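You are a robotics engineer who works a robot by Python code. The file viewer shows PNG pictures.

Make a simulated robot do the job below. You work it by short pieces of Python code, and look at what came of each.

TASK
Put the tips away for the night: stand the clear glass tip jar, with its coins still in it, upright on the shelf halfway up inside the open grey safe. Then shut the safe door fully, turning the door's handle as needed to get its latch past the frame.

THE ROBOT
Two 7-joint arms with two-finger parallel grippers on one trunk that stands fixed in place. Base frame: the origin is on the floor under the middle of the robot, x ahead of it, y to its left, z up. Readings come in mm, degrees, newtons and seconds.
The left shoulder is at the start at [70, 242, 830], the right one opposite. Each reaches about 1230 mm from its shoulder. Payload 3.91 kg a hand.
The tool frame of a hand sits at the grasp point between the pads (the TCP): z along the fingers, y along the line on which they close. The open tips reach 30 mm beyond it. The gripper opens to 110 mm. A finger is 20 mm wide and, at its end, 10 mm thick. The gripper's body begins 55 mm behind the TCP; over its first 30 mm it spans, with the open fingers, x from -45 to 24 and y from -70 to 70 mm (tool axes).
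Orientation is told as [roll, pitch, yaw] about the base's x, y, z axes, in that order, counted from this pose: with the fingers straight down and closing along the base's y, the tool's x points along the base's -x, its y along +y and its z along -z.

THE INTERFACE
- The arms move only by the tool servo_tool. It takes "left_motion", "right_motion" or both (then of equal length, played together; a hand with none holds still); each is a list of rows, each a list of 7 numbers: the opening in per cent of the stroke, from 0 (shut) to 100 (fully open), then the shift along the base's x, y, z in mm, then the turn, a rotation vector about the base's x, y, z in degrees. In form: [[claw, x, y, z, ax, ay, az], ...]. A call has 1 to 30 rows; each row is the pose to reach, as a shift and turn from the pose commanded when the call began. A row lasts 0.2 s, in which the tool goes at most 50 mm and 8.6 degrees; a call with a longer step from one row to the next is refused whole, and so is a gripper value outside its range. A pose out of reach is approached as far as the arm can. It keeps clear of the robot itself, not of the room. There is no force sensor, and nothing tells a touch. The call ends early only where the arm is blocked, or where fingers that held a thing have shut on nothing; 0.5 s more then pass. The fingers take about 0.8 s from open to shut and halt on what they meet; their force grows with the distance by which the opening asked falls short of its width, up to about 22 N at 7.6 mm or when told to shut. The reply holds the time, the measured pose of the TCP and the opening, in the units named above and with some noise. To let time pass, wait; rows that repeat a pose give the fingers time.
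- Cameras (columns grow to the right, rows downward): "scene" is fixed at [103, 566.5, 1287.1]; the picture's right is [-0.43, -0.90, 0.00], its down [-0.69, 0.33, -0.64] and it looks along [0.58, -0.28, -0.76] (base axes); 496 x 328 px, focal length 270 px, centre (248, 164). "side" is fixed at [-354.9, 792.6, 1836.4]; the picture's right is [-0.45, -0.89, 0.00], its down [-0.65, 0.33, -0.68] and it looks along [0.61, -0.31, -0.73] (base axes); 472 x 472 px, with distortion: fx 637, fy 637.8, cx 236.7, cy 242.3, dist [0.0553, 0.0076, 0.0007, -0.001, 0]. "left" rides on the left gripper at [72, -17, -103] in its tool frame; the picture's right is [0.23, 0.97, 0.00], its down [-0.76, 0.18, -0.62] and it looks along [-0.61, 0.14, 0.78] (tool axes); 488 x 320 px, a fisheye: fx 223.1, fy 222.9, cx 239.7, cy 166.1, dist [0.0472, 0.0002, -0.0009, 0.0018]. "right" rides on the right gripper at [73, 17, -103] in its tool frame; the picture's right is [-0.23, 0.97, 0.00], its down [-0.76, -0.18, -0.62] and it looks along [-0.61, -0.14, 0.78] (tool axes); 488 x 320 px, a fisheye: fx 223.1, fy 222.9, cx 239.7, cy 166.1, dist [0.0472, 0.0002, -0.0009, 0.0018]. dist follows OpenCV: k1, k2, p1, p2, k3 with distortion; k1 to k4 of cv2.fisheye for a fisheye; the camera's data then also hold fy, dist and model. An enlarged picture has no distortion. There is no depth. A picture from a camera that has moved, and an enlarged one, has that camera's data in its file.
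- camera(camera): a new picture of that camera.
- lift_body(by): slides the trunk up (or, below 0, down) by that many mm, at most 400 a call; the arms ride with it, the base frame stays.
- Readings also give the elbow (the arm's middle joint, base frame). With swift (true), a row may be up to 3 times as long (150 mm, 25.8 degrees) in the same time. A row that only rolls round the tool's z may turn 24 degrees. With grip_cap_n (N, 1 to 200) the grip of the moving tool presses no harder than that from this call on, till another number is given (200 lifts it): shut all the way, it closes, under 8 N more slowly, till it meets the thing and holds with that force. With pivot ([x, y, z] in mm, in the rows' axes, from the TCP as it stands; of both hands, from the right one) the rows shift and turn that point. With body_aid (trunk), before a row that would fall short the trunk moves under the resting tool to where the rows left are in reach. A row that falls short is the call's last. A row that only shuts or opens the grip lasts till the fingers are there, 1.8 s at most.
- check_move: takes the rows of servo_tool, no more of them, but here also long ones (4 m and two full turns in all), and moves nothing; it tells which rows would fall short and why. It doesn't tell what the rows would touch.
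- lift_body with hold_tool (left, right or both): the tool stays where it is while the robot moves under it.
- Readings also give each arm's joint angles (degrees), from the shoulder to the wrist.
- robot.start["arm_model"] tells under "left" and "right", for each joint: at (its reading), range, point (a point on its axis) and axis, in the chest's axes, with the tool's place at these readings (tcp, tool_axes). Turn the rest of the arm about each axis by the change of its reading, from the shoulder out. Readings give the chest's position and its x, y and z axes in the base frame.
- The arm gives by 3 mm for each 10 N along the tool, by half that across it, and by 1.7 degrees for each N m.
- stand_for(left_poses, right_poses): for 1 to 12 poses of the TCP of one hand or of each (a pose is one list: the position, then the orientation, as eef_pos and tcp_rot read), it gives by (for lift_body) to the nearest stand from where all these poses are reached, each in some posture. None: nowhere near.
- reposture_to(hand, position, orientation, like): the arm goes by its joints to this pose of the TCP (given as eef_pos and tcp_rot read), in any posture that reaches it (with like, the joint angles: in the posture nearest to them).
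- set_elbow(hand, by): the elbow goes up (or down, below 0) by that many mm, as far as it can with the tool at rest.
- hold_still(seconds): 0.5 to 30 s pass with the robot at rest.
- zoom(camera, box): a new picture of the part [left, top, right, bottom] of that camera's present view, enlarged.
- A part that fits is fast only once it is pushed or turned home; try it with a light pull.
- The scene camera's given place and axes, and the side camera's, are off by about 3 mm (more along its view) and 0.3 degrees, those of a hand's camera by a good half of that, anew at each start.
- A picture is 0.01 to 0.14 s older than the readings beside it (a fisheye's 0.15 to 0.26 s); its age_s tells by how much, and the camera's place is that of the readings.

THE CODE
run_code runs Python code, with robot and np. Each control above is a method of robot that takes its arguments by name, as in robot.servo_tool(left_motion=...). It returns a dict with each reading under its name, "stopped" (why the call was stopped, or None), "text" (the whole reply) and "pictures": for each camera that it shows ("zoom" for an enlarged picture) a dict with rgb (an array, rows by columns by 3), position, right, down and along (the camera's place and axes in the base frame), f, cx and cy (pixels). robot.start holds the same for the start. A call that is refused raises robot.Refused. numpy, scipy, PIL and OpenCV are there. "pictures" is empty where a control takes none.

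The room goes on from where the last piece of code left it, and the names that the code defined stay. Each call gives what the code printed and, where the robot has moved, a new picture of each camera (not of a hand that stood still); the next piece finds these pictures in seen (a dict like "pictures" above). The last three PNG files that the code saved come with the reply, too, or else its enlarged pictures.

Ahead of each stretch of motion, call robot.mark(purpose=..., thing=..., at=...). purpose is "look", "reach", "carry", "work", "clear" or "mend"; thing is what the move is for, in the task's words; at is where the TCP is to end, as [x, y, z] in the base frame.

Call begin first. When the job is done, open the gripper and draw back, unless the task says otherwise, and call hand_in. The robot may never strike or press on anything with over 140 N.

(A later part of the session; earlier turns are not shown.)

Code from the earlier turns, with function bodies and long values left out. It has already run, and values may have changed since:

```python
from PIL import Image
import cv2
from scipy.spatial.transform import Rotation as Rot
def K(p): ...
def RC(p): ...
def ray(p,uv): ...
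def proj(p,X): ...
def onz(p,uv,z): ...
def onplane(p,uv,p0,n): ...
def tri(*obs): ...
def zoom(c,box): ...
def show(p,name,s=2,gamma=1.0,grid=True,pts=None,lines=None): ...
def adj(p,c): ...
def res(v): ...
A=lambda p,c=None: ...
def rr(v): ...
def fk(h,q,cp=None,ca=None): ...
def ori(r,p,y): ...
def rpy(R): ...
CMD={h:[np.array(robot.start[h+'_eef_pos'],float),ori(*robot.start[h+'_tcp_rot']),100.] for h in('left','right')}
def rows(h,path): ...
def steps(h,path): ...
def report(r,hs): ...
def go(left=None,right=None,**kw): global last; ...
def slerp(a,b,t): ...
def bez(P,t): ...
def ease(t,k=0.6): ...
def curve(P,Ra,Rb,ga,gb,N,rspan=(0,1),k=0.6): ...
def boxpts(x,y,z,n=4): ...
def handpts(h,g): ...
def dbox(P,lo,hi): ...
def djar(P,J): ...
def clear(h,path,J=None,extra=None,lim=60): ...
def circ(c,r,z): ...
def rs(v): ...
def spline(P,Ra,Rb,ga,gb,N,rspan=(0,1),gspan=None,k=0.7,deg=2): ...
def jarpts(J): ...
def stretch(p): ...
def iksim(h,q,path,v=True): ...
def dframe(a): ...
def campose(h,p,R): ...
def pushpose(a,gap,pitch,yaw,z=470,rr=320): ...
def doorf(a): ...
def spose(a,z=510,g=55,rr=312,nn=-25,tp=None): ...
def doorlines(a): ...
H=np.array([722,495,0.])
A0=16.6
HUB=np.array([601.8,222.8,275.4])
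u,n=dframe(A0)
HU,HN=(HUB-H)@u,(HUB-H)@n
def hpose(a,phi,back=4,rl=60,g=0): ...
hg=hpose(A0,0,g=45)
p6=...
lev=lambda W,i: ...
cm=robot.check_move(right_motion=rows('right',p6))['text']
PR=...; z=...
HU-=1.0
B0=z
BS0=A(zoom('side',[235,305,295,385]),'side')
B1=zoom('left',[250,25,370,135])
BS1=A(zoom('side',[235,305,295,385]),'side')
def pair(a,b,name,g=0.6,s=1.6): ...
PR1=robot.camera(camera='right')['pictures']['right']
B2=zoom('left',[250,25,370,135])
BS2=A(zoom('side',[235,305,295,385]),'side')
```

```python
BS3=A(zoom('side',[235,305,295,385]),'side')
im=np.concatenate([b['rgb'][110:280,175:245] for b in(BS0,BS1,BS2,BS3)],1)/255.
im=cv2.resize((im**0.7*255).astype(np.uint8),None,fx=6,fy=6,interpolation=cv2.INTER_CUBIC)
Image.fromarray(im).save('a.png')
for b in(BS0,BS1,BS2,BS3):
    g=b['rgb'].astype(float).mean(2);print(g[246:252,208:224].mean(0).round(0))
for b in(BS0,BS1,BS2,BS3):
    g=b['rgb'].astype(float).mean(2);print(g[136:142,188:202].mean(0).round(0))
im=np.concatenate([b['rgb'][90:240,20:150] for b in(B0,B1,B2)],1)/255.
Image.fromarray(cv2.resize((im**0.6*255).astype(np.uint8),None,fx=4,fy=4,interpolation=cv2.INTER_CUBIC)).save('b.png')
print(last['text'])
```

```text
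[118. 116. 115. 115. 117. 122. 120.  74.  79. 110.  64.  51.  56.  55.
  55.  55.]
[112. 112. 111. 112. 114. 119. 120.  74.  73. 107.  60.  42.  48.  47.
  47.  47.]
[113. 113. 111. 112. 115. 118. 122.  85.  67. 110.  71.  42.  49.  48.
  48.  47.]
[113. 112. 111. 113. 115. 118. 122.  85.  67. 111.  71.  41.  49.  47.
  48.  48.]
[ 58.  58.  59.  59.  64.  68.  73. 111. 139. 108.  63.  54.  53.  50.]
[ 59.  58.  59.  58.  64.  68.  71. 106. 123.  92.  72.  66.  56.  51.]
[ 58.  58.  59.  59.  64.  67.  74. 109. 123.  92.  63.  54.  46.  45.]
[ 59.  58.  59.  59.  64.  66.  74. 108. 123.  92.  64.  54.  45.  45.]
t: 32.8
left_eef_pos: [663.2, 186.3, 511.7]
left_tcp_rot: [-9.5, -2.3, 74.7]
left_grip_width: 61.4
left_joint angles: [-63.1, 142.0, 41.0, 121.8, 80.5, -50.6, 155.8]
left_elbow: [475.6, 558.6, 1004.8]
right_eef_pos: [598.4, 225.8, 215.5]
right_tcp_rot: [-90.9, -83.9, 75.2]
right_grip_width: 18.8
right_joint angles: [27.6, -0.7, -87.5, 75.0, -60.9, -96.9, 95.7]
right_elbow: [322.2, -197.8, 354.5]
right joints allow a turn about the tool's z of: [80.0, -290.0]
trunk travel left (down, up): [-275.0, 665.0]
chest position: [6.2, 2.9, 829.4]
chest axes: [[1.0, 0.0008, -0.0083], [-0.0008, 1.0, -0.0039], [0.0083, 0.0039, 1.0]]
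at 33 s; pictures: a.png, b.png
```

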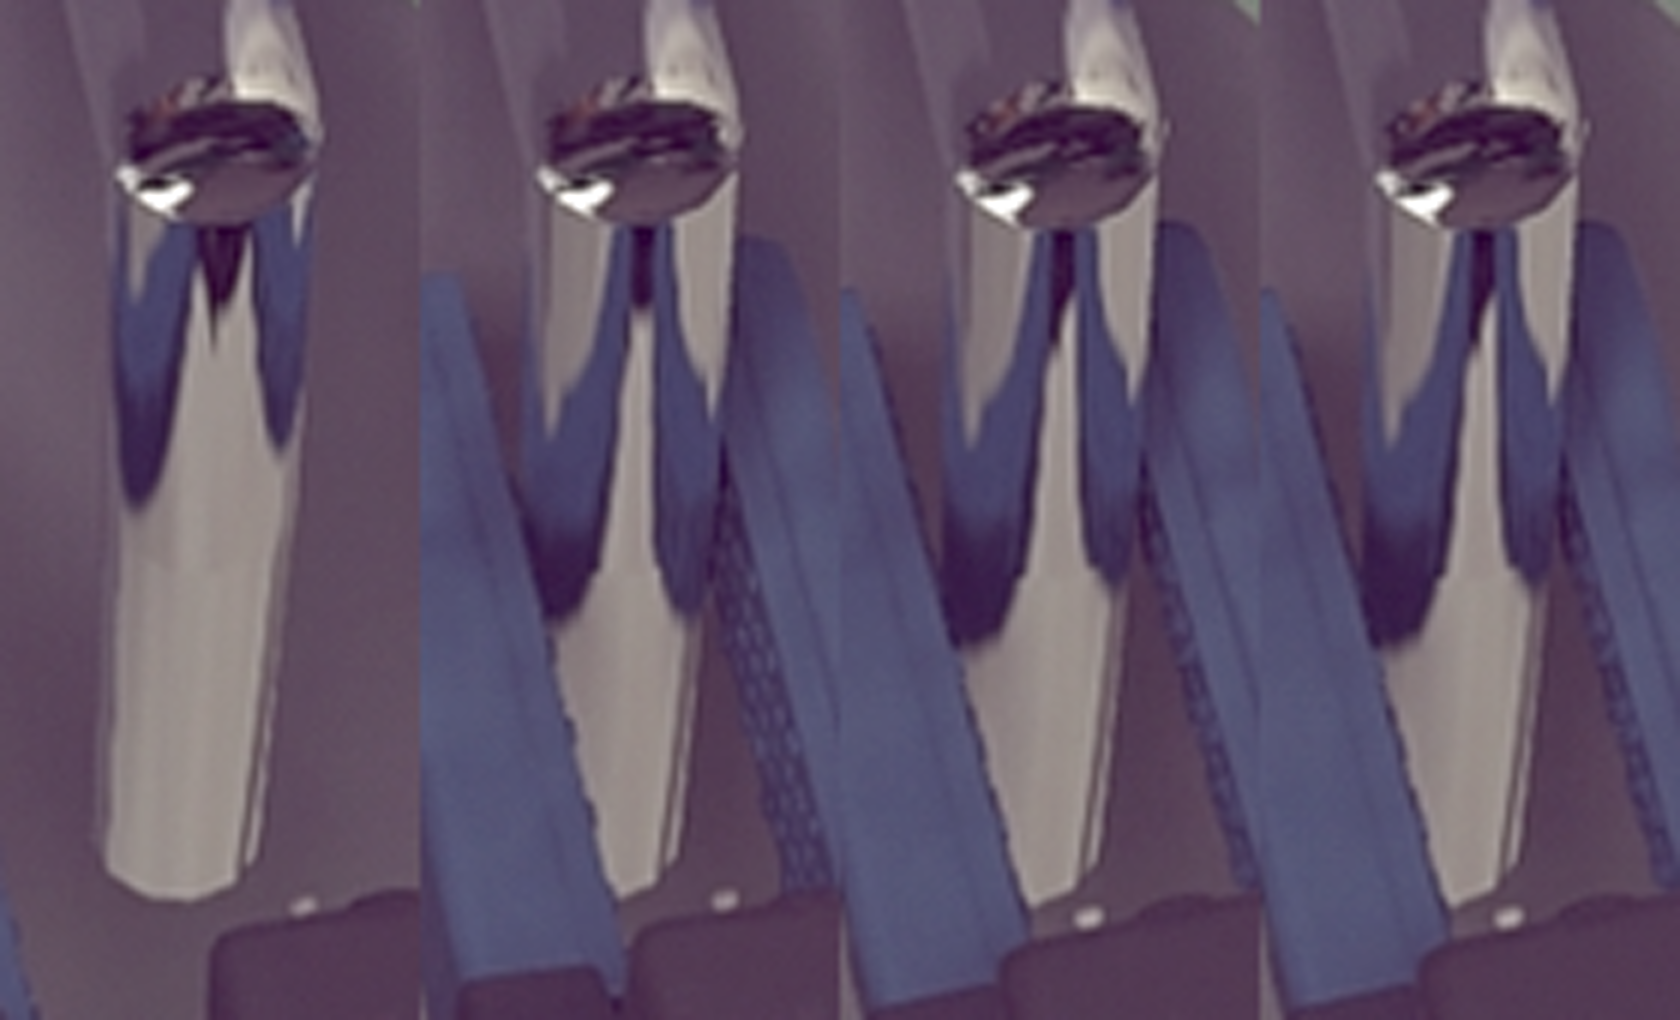

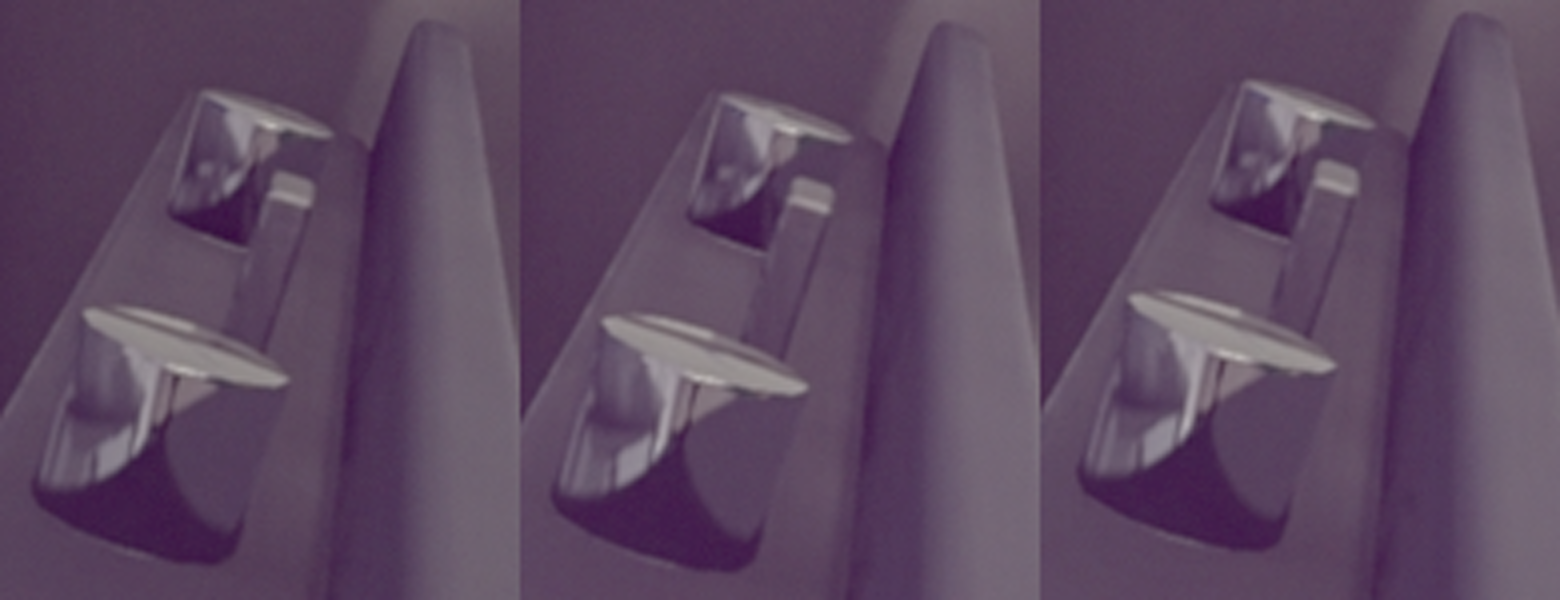

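```python
robot.mark(purpose='work',thing="safe door's handle",at=hpose(A0,55)[0].tolist())
HU-=1.0
r=go(right=[hpose(A0,-2),hpose(A0,3),hpose(A0,7),hpose(A0,11)])
B4=zoom('left',[250,25,370,135]);BS4=A(zoom('side',[235,305,295,385]),'side')
pair(B2,B4,'a.png');pair(BS2,BS4,'b.png')
```

```text
right [600.9, 232.4, 215.8] [91.7, -80.1, -108.4] w 17.2 err [-0.9 -4.4 -0.7] [-1.1  0.  -0.1] q [25.8, -2.3, -84.7, 73.0, -63.5, -95.7, 111.1] elbow [307.8, -184.8, 347.4]
t 34.1 stopped None chest [5.8, 2.5, 830.2]
at 34 s; pictures: scene, right, side, a.png, b.png
```

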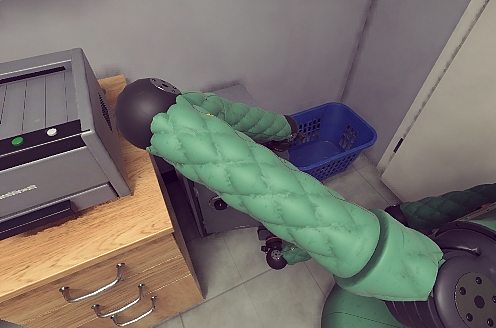

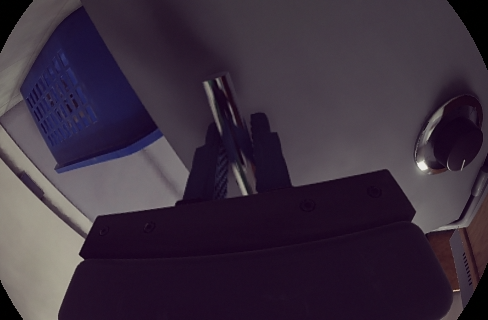

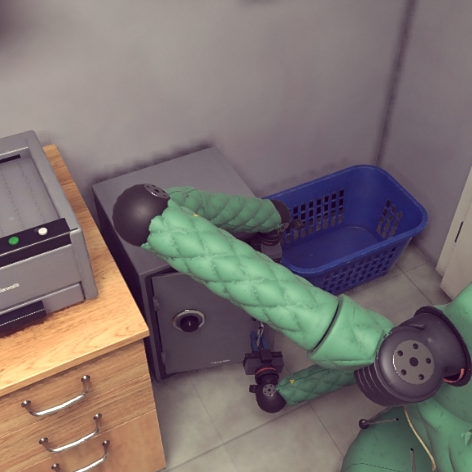

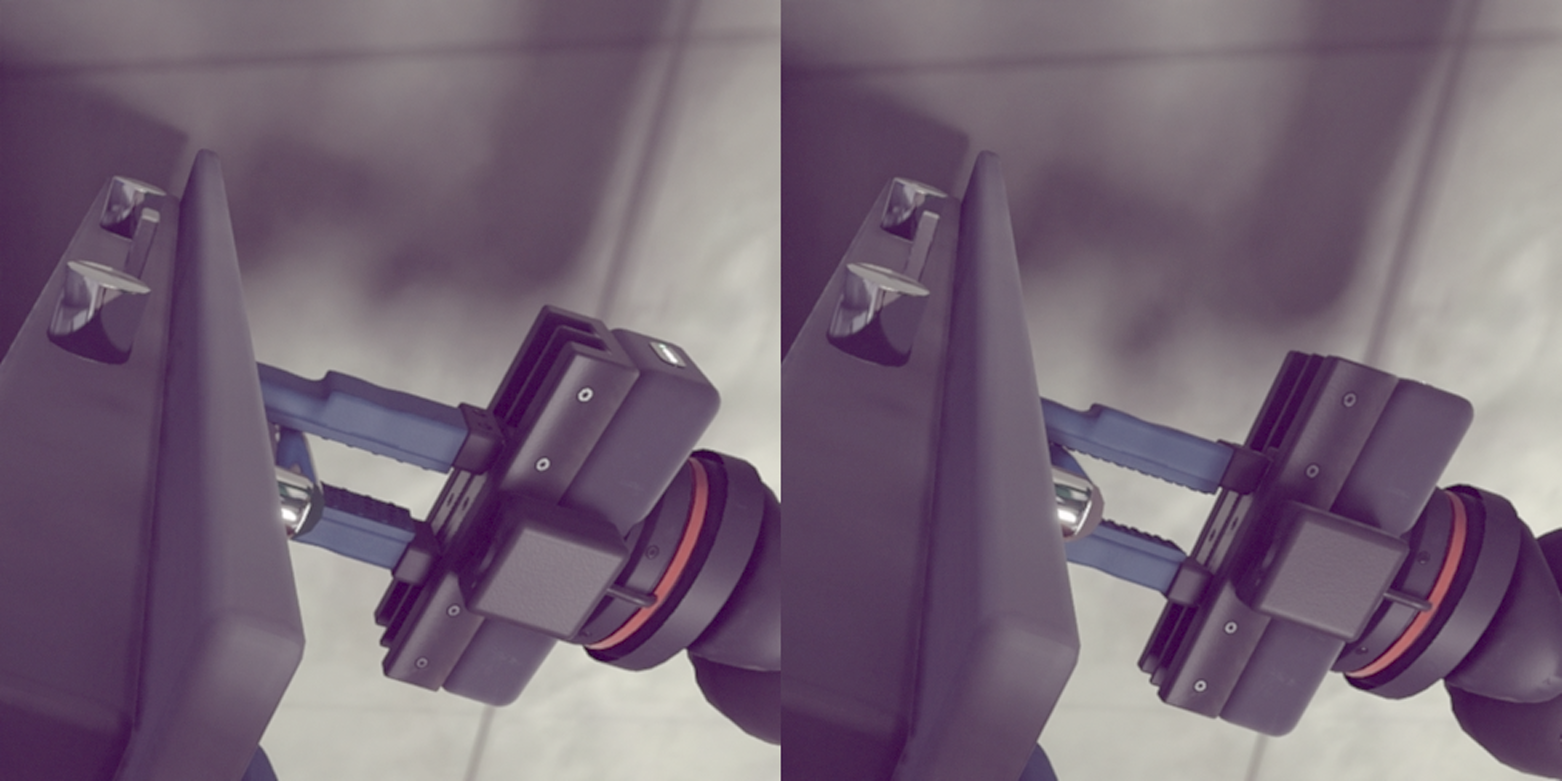

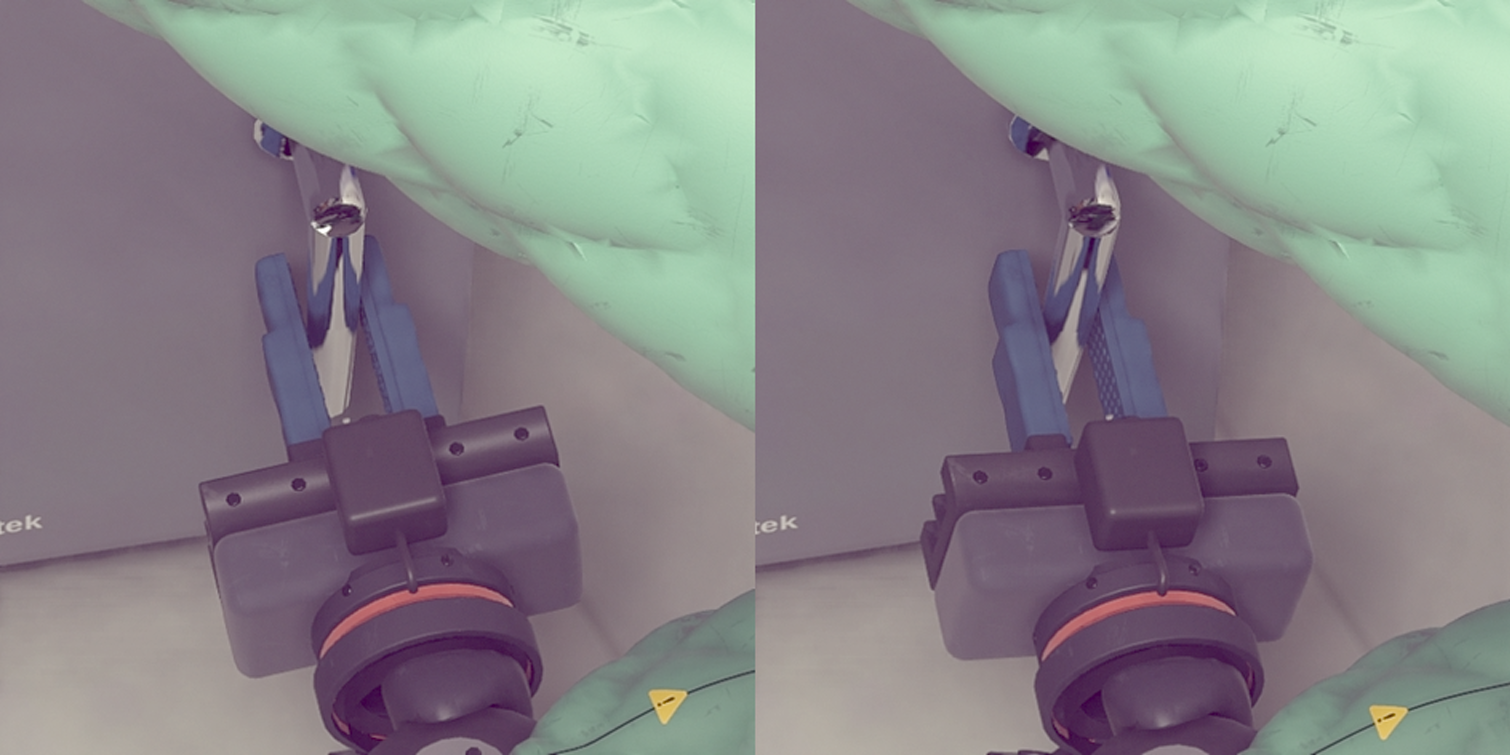

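```python
tp=[hpose(A0,f) for f in (15,21,28,35,42,47,50)]
cm=robot.check_move(right_motion=rows('right',tp+[hpose(8,50),hpose(-1.5,50),hpose(-1.5,25),hpose(-1.5,-2)]))['text'];print(cm,steps('right',tp))
if cm.startswith('every'):
    r=go(right=tp)
    B5=zoom('left',[250,25,370,135]);BS5=A(zoom('side',[215,295,295,385]),'side')
    pair(B4,B5,'a.png');show(BS5,'b.png',gamma=0.6)
    Y14=zoom('left',[250,25,300,75]);show(Y14,'c.png',gamma=0.55)
```

```text
every row is in reach (np.float64(7.325824744182855), np.float64(7.0000000000000036))
right [610.2, 265.5, 231.6] [90.2, -41.5, -107.1] w 18.0 err [-1.5 -4.4 -5.2] [-1.5  0.3 -0.4] q [24.5, -5.9, -80.8, 70.6, -66.5, -93.3, 147.7] elbow [297.5, -148.8, 347.0]
t 36.1 stopped None chest [7.2, 3.9, 828.5]
at 36 s; pictures: scene, right, side, a.png, b.png, c.png
```

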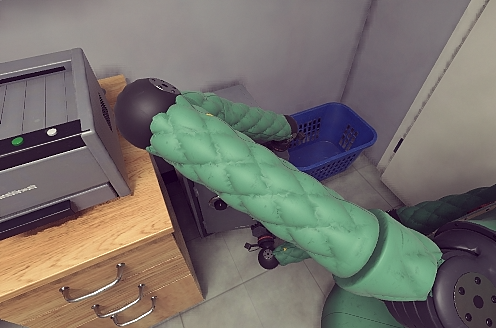

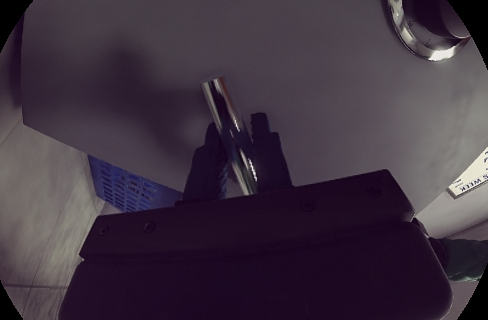

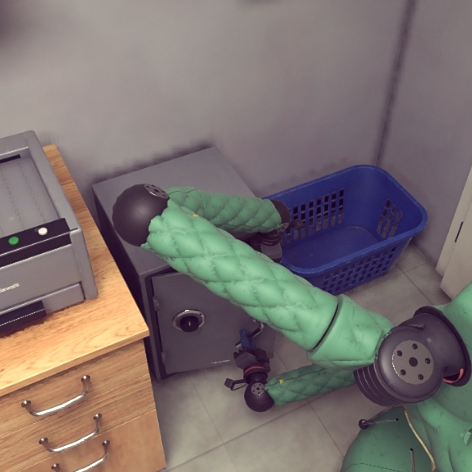

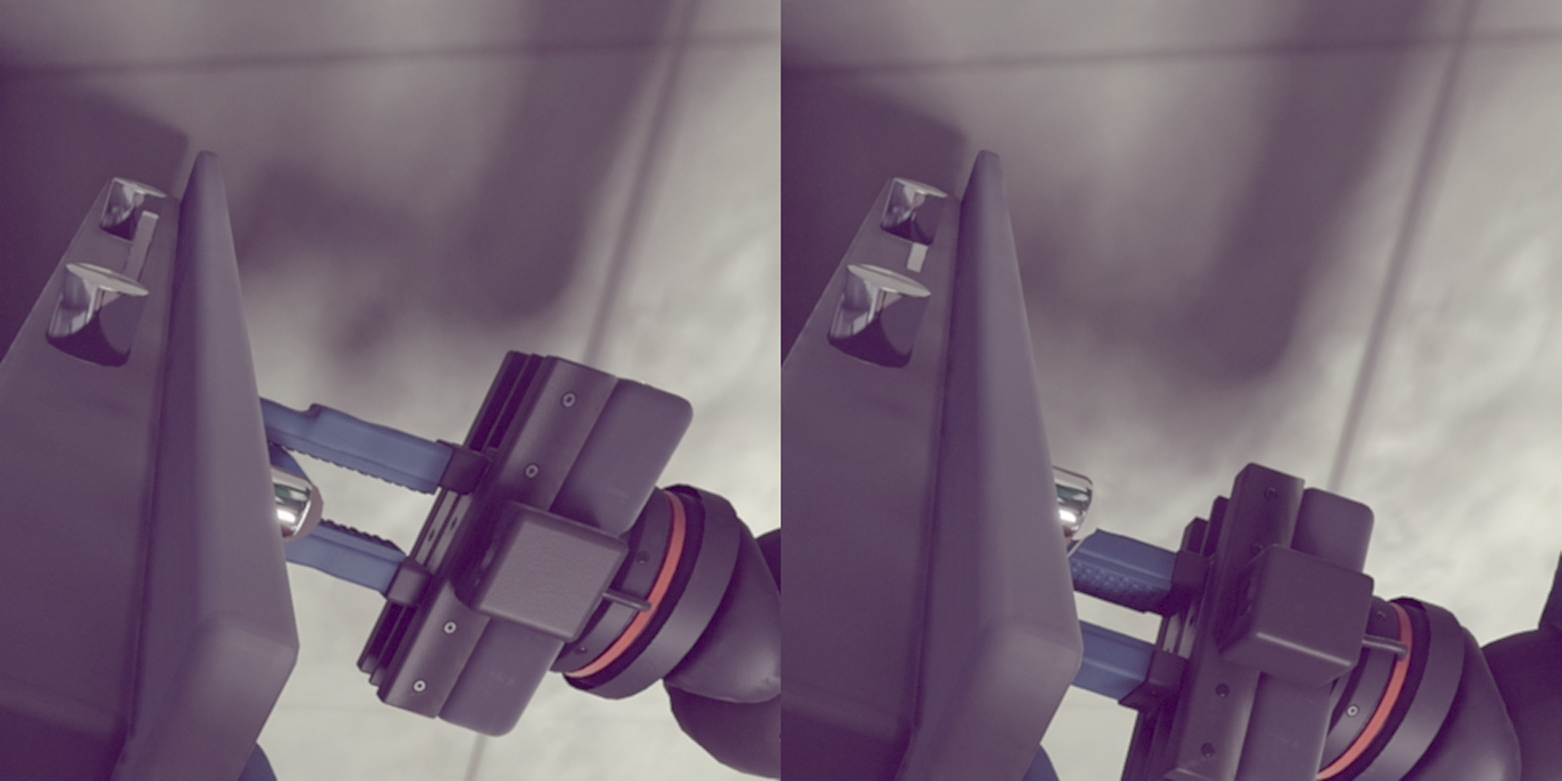

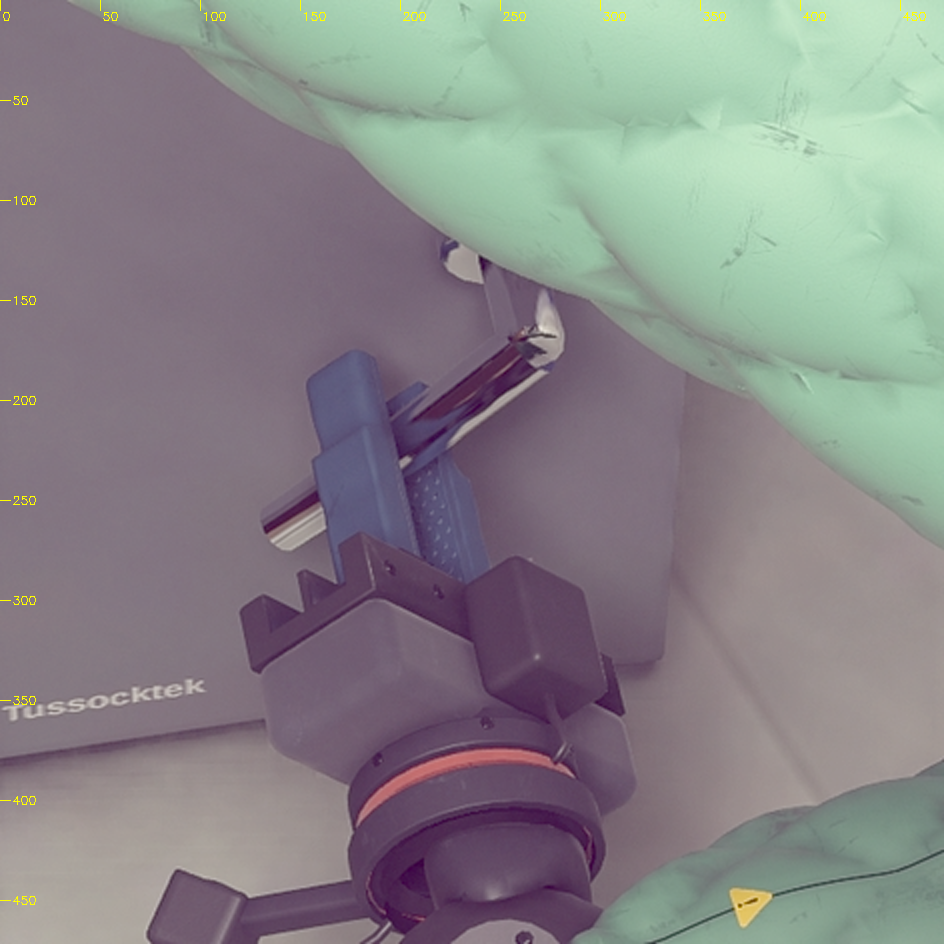

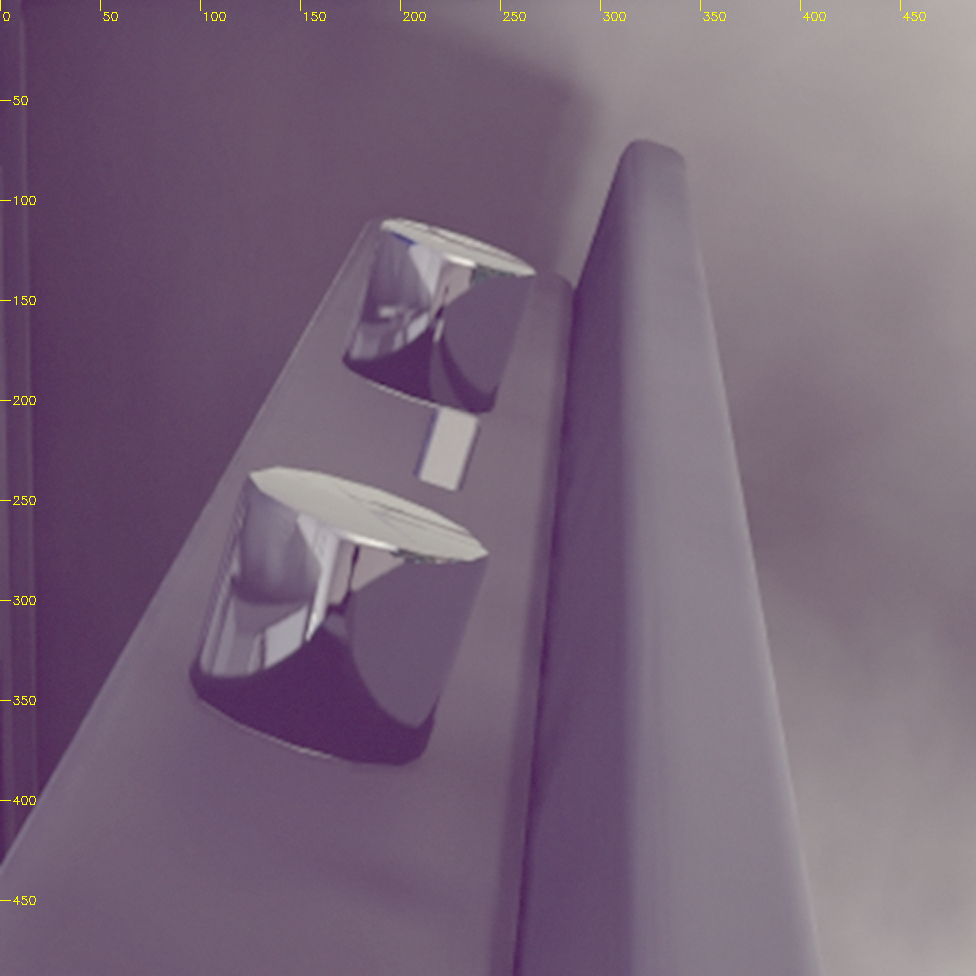

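```python
u,n=dframe(A0)
L0=np.array([650.8,150.7,275.4]);print('latch before',(L0-H)@u,(L0-H)@n)
tip=onplane(BS5,(137,266),HUB-3*n,n);ang=np.degrees(np.arctan2(-(tip-HUB)@u,HUB[2]-tip[2]));print('lever',tip,ang)
for zz in(238,242,246): X=onz(Y14,(229,206),zz);print(X,(X-H)@u,(X-H)@n)
print('catch reach',495-151.5)
c,Rl,_=CMD['left']
for tgt,e in [(c+[0,0,110],None),(np.array([700,200,640.]),None)]:
    lp=spline([c,c+[-10,0,70],tgt],Rl,Rl,55,55,6,k=0.9)
    print(tgt,clear('left',lp,extra={'door':lambda W,i:doorf(A0)(W)}),robot.check_move(left_motion=rows('left',lp))['text'],iksim('left',last['left_joint angles'],lp)[-1])
    print(proj(campose('left',tgt,Rl),[[733,143,515],[733,143,275],[690,200,275],[733,111,547]]),campose('left',tgt,Rl)['position'])
```

```text
latch before 350.2914741475795 -30.12993759561485
lever [625.9 293.3 196.4] 43.28638932751857
[651.9 160.9 238. ] 340.2086866064863 -28.264030105021565
[651.8 160.4 242. ] 340.74149397372486 -28.29751049916648
[651.7 159.9 246. ] 341.27430134096346 -28.330990893311398
catch reach 343.5
[663.7 186.7 620. ] {('fing', 'top'): (21.9, 1), ('fing', 'rwall'): (33.4, 0), ('fing', 'door'): (-1.0, 0), ('body', 'top'): (39.5, 0), ('body', 'rwall'): (41.3, 0), ('body', 'door'): (54.3, 0)} every row is in reach (array([-54.1, 139.5,  44.4, 123.5,  92.3, -56.4, 148.8]), array([ 433. ,  573.7, 1059.7]), np.float64(0.09577974415270267))
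[[184.8  50.7]
 [233.9  29.7]
 [257.   58.2]
 [164.7  19.7]] [643.  111.8 720.9]
[700. 200. 640.] {('fing', 'top'): (17.3, 2), ('fing', 'rwall'): (33.4, 2), ('fing', 'door'): (-0.9, 0), ('body', 'top'): (41.9, 0), ('body', 'rwall'): (43.5, 0), ('body', 'door'): (56.6, 0)} every row is in reach (array([-53.7, 139.1,  45.2, 118.9,  96. , -57.7, 142.9]), array([ 429.5,  576.5, 1061.3]), np.float64(0.16208462419665576))
[[225.7  32.1]
 [254.   21.9]
 [276.   50.4]
 [214.4  -2. ]] [679.3 125.1 740.9]
at 36 s; pictures: scene, side
```

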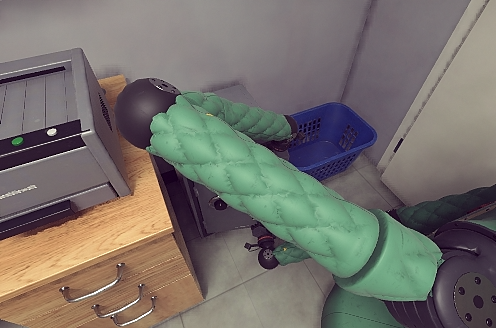

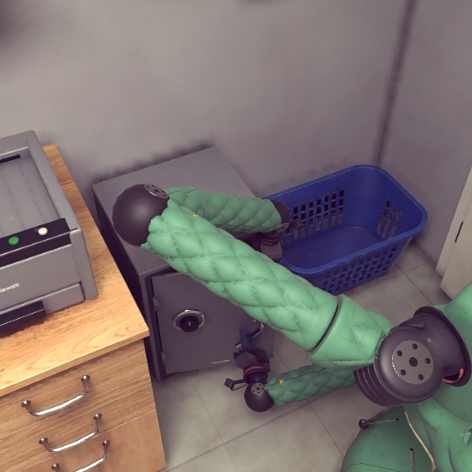

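```python
tgt=np.array([705,205,645.])
lp=spline([c,c+[-10,0,80],tgt],Rl,Rl,55,68,6,gspan=(0,0.08),k=0.9)
print(steps('left',lp),clear('left',lp,extra={'door':lambda W,i:doorf(A0)(W)}))
cp_=[hpose(A0-(A0+0.6)*ease(i/9,1),min(53,50+1.0*i)) for i in range(1,10)]
cm=robot.check_move(left_motion=rows('left',lp))['text'];cm2=robot.check_move(right_motion=rows('right',cp_))['text'];print(cm,cm2)
if cm.startswith('every') and cm2.startswith('every'):
    robot.mark(purpose='clear',thing='safe door',at=tgt.tolist())
    r=go(left=lp)
    if not r['stopped'] and r['left_eef_pos'][2]>620:
        robot.mark(purpose='work',thing='safe door',at=cp_[-1][0].tolist())
        r=go(right=cp_)
        C1=zoom('left',[205,0,315,90]);show(C1,'a.png',gamma=0.55)
        C2=A(zoom('side',[135,240,295,400]),'side');show(C2,'b.png',gamma=0.6)
        C3=robot.camera(camera='right')['pictures']['right'];show(C3,'c.png',s=3,gamma=0.55)
```

```text
(np.float64(34.389463407938855), np.float64(0.0)) {('fing', 'top'): (12.8, 1), ('fing', 'rwall'): (27.3, 0), ('fing', 'door'): (6.1, 0), ('body', 'top'): (42.5, 0), ('body', 'rwall'): (44.1, 0), ('body', 'door'): (57.2, 0)}
every row is in reach every row is in reach
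left [703.7, 205.1, 647.3] [-9.5, -2.3, 74.7] w 75.0 err [-1.3  0.1  2.3] [-0.3  0.1 -0. ] q [-53.5, 138.3, 45.5, 118.5, 96.2, -58.3, 141.9] elbow [425.2, 582.8, 1064.3]
t 38.1 stopped None chest [5.4, 3.3, 830.5]
right [682.1, 244.9, 235.3] [89.4, -38.2, -89.3] w 17.9 err [-1.  -4.4 -4. ] [-1.2  0.5 -0.3] q [30.2, 1.6, -82.4, 74.9, -62.3, -74.8, 153.1] elbow [345.9, -217.9, 364.2]
t 40.2 stopped None chest [7.1, 1.9, 829.8]
at 40 s; pictures: scene, right, left, side, a.png, b.png, c.png
```

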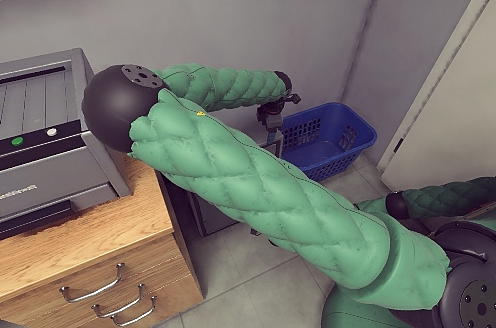

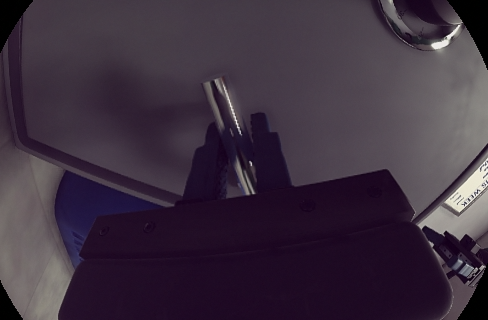

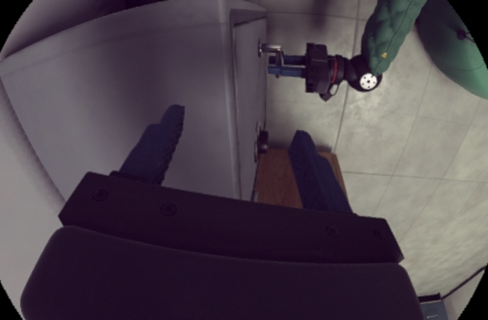

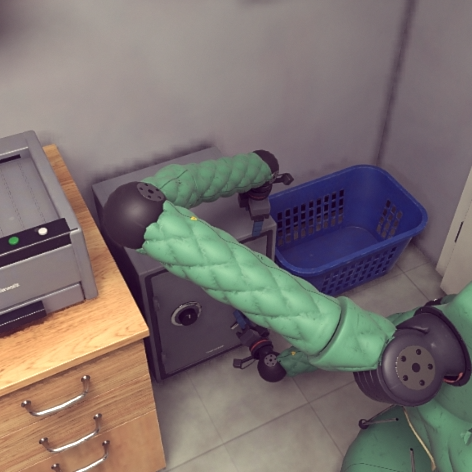

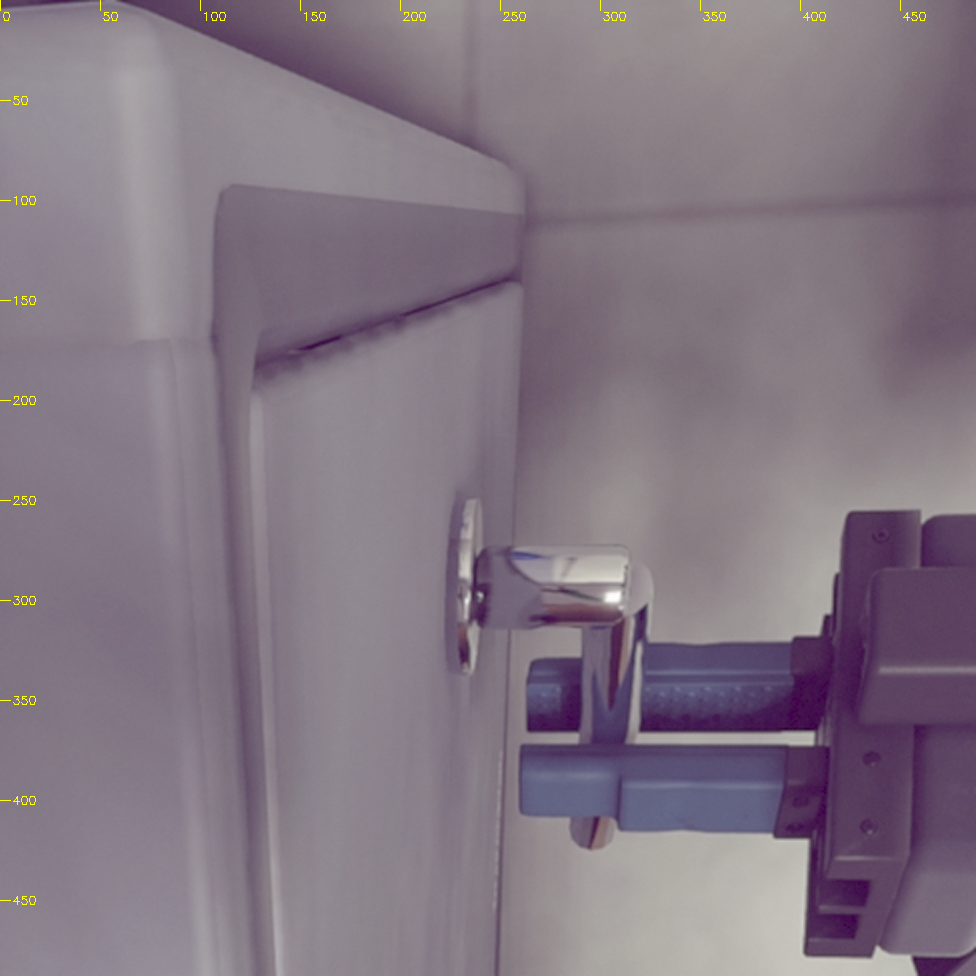

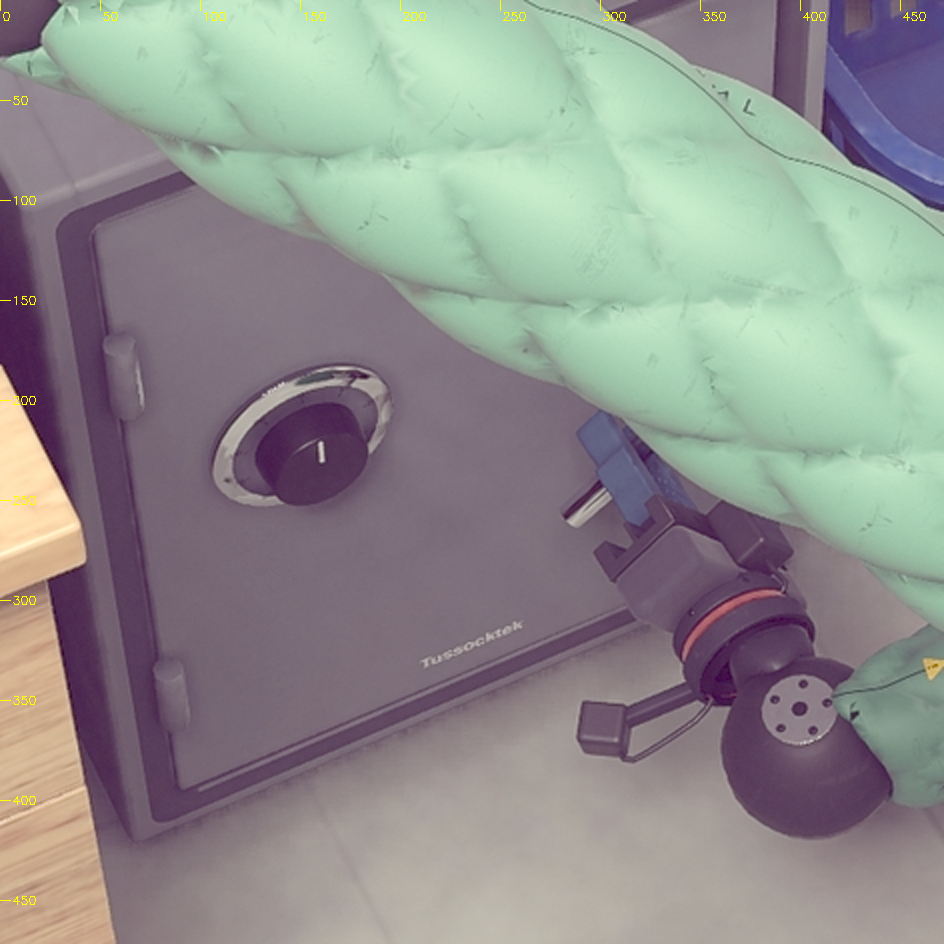

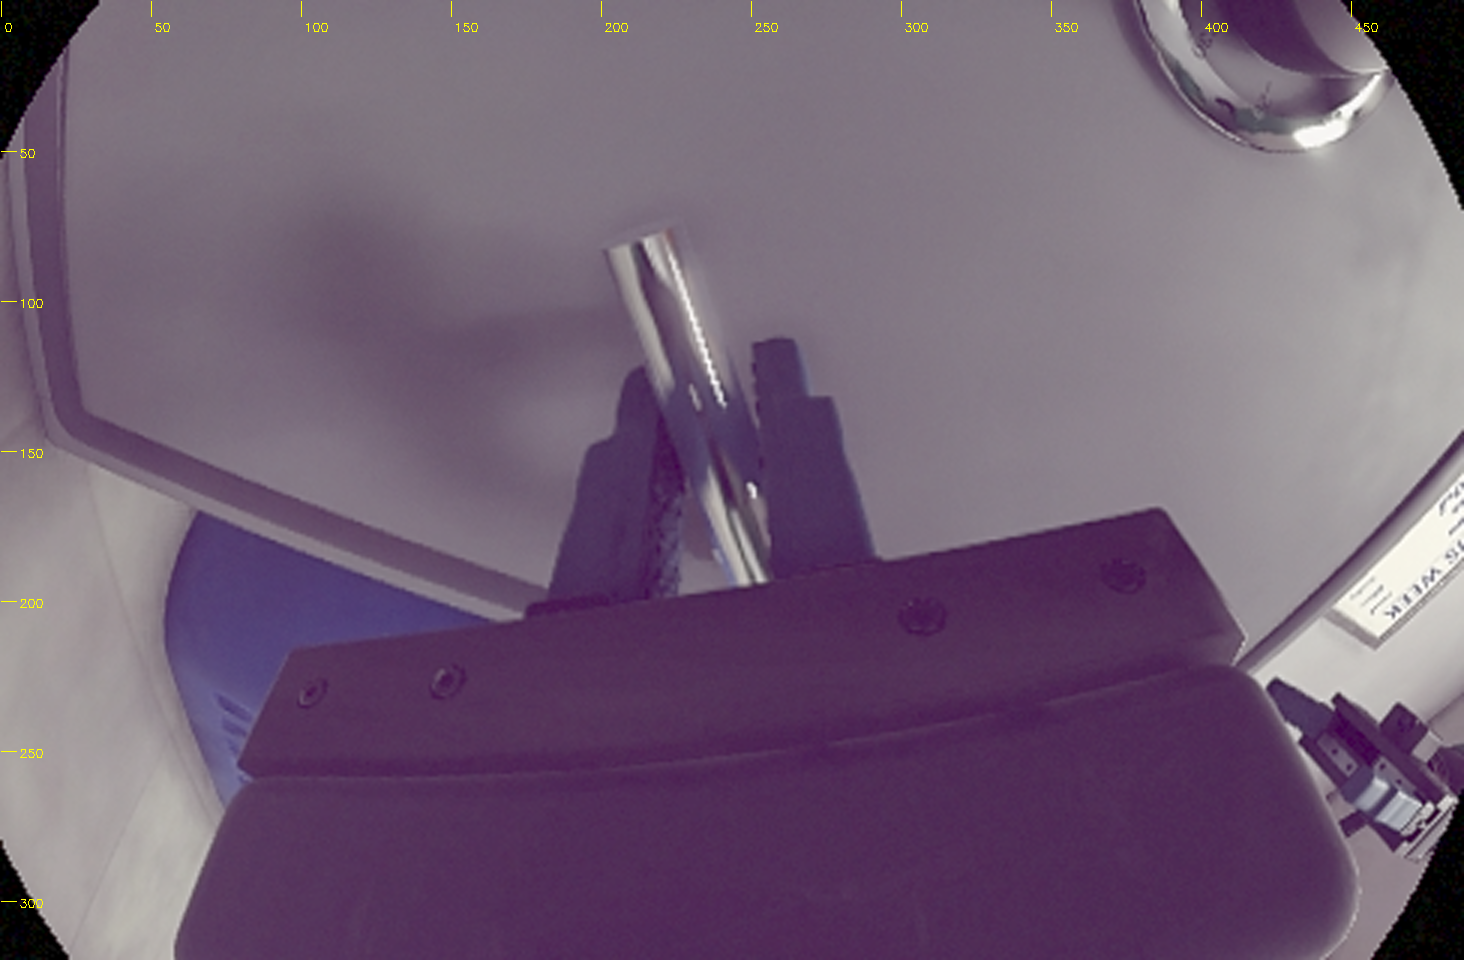

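```python
print('door top edge',onz(C1,(131,200),514),onz(C1,(141,480),514),'frame',onz(C1,(107,170),532),onz(C1,(122,480),532))
robot.mark(purpose='work',thing='safe door',at=hpose(-2.2,53)[0].tolist())
r=go(right=[hpose(-1.4,53),hpose(-2.2,53)])
C4=zoom('left',[205,0,315,90]);pair(C1,C4,'a.png')
C5=A(zoom('side',[135,240,295,400]),'side');pair(C2,C5,'b.png')
```

```text
door top edge [730.1 144.9 514. ] [730.9 213.7 514. ] frame [731.7 138.1 532. ] [732.7 207.4 532. ]
right [683.6, 244.0, 236.1] [89.7, -38.1, -88.1] w 17.8 err [-6.4 -4.3 -3.2] [-1.1  0.2 -0.5] q [30.5, 2.1, -82.6, 75.2, -62.4, -73.7, 153.3] elbow [346.3, -228.1, 366.6]
t 40.9 stopped None chest [6.6, 1.9, 829.8]
at 41 s; pictures: scene, side, a.png, b.png
```

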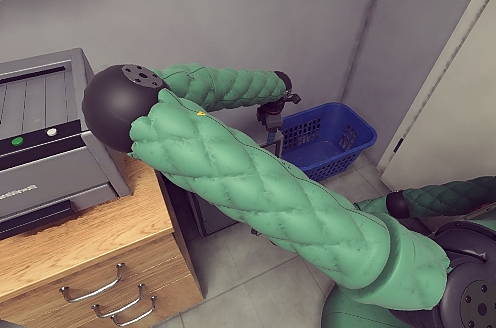

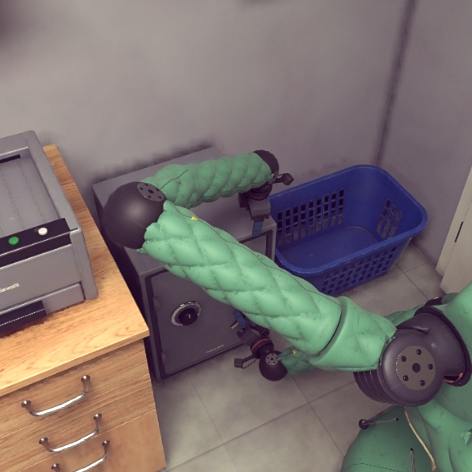

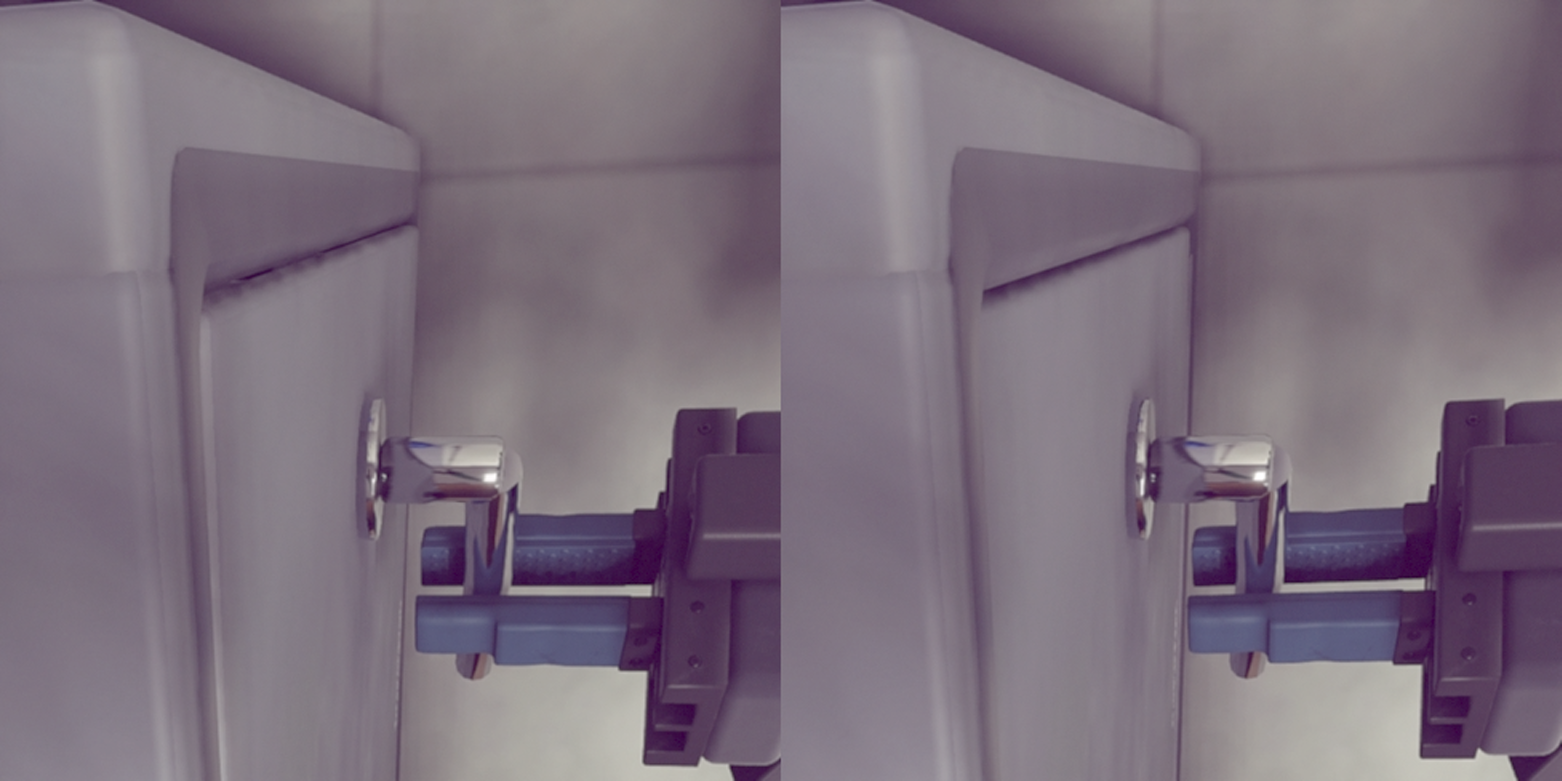

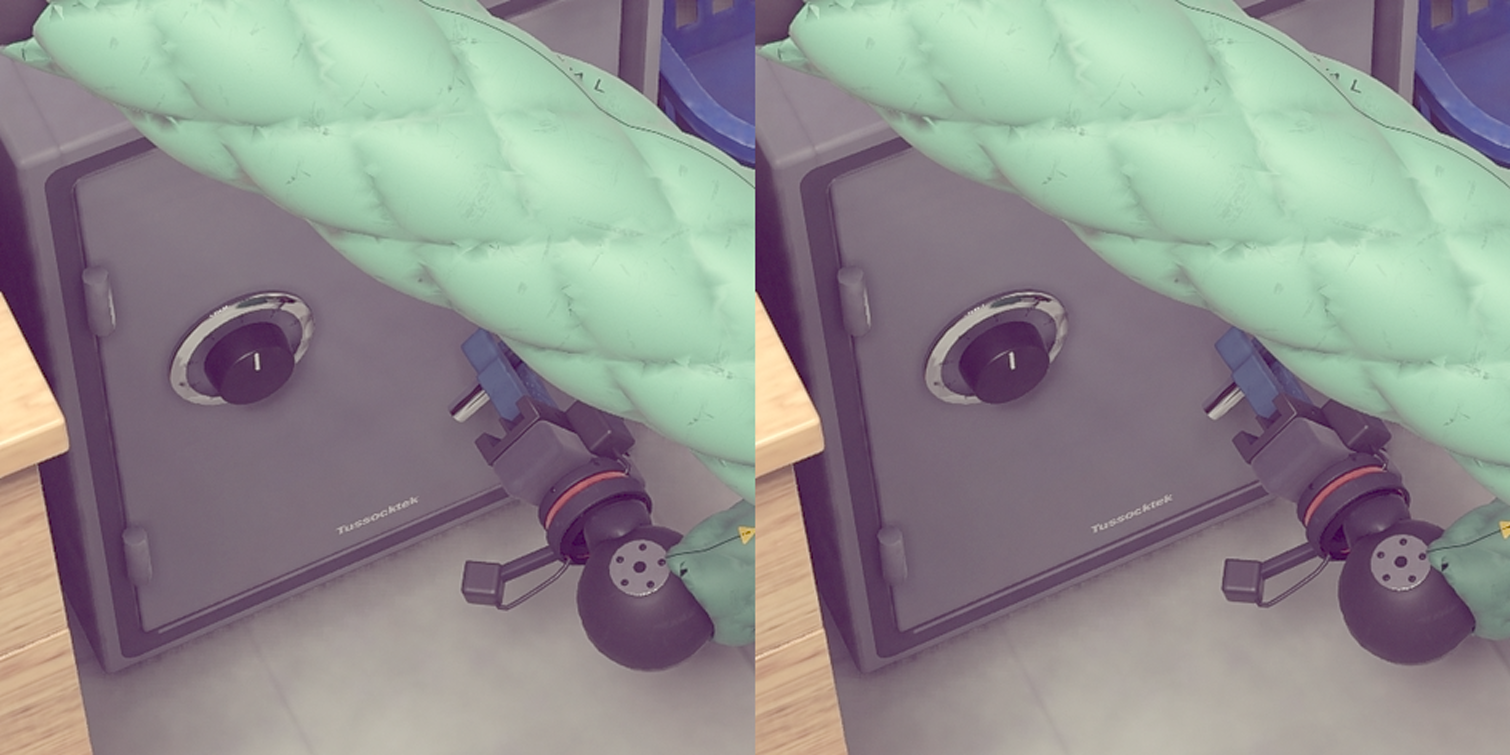

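```python
tb=[hpose(-1.7,53-54.5*ease(i/10,0.7)) for i in range(1,11)]
print(steps('right',tb))
robot.mark(purpose='work',thing="safe door's handle",at=tb[-1][0].tolist())
r=go(right=tb)
C6=zoom('left',[205,0,315,90]);pair(C4,C6,'a.png')
u,n=dframe(-0.8);hubc=H+(HU+2)*u+HN*n+[0,0,HUB[2]];print(hubc)
C7=robot.camera(camera='right')['pictures']['right'];show(C7,'c.png',s=3,gamma=0.55,lines=[[hubc-44*n,hubc,hubc-[0,0,110]-3*n]])
C8=A(zoom('side',[215,280,295,370]),'side');show(C8,'b.png',gamma=0.6,lines=[[hubc,hubc-[0,0,110]-3*n]])
```

```text
(np.float64(7.619725093774591), np.float64(7.2812))
right [684.3, 206.8, 215.1] [-47.4, -89.5, 50.0] w 18.9 err [-5.   7.7 -0.3] [1.1 0.4 0.9] q [35.2, 6.0, -90.6, 76.8, -57.1, -77.1, 106.1] elbow [382.3, -263.9, 385.0]
t 43.4 stopped None chest [6.8, 2.2, 829.4]
[688.7 199.3 275.4]
at 43 s; pictures: scene, right, side, a.png, c.png, b.png
```

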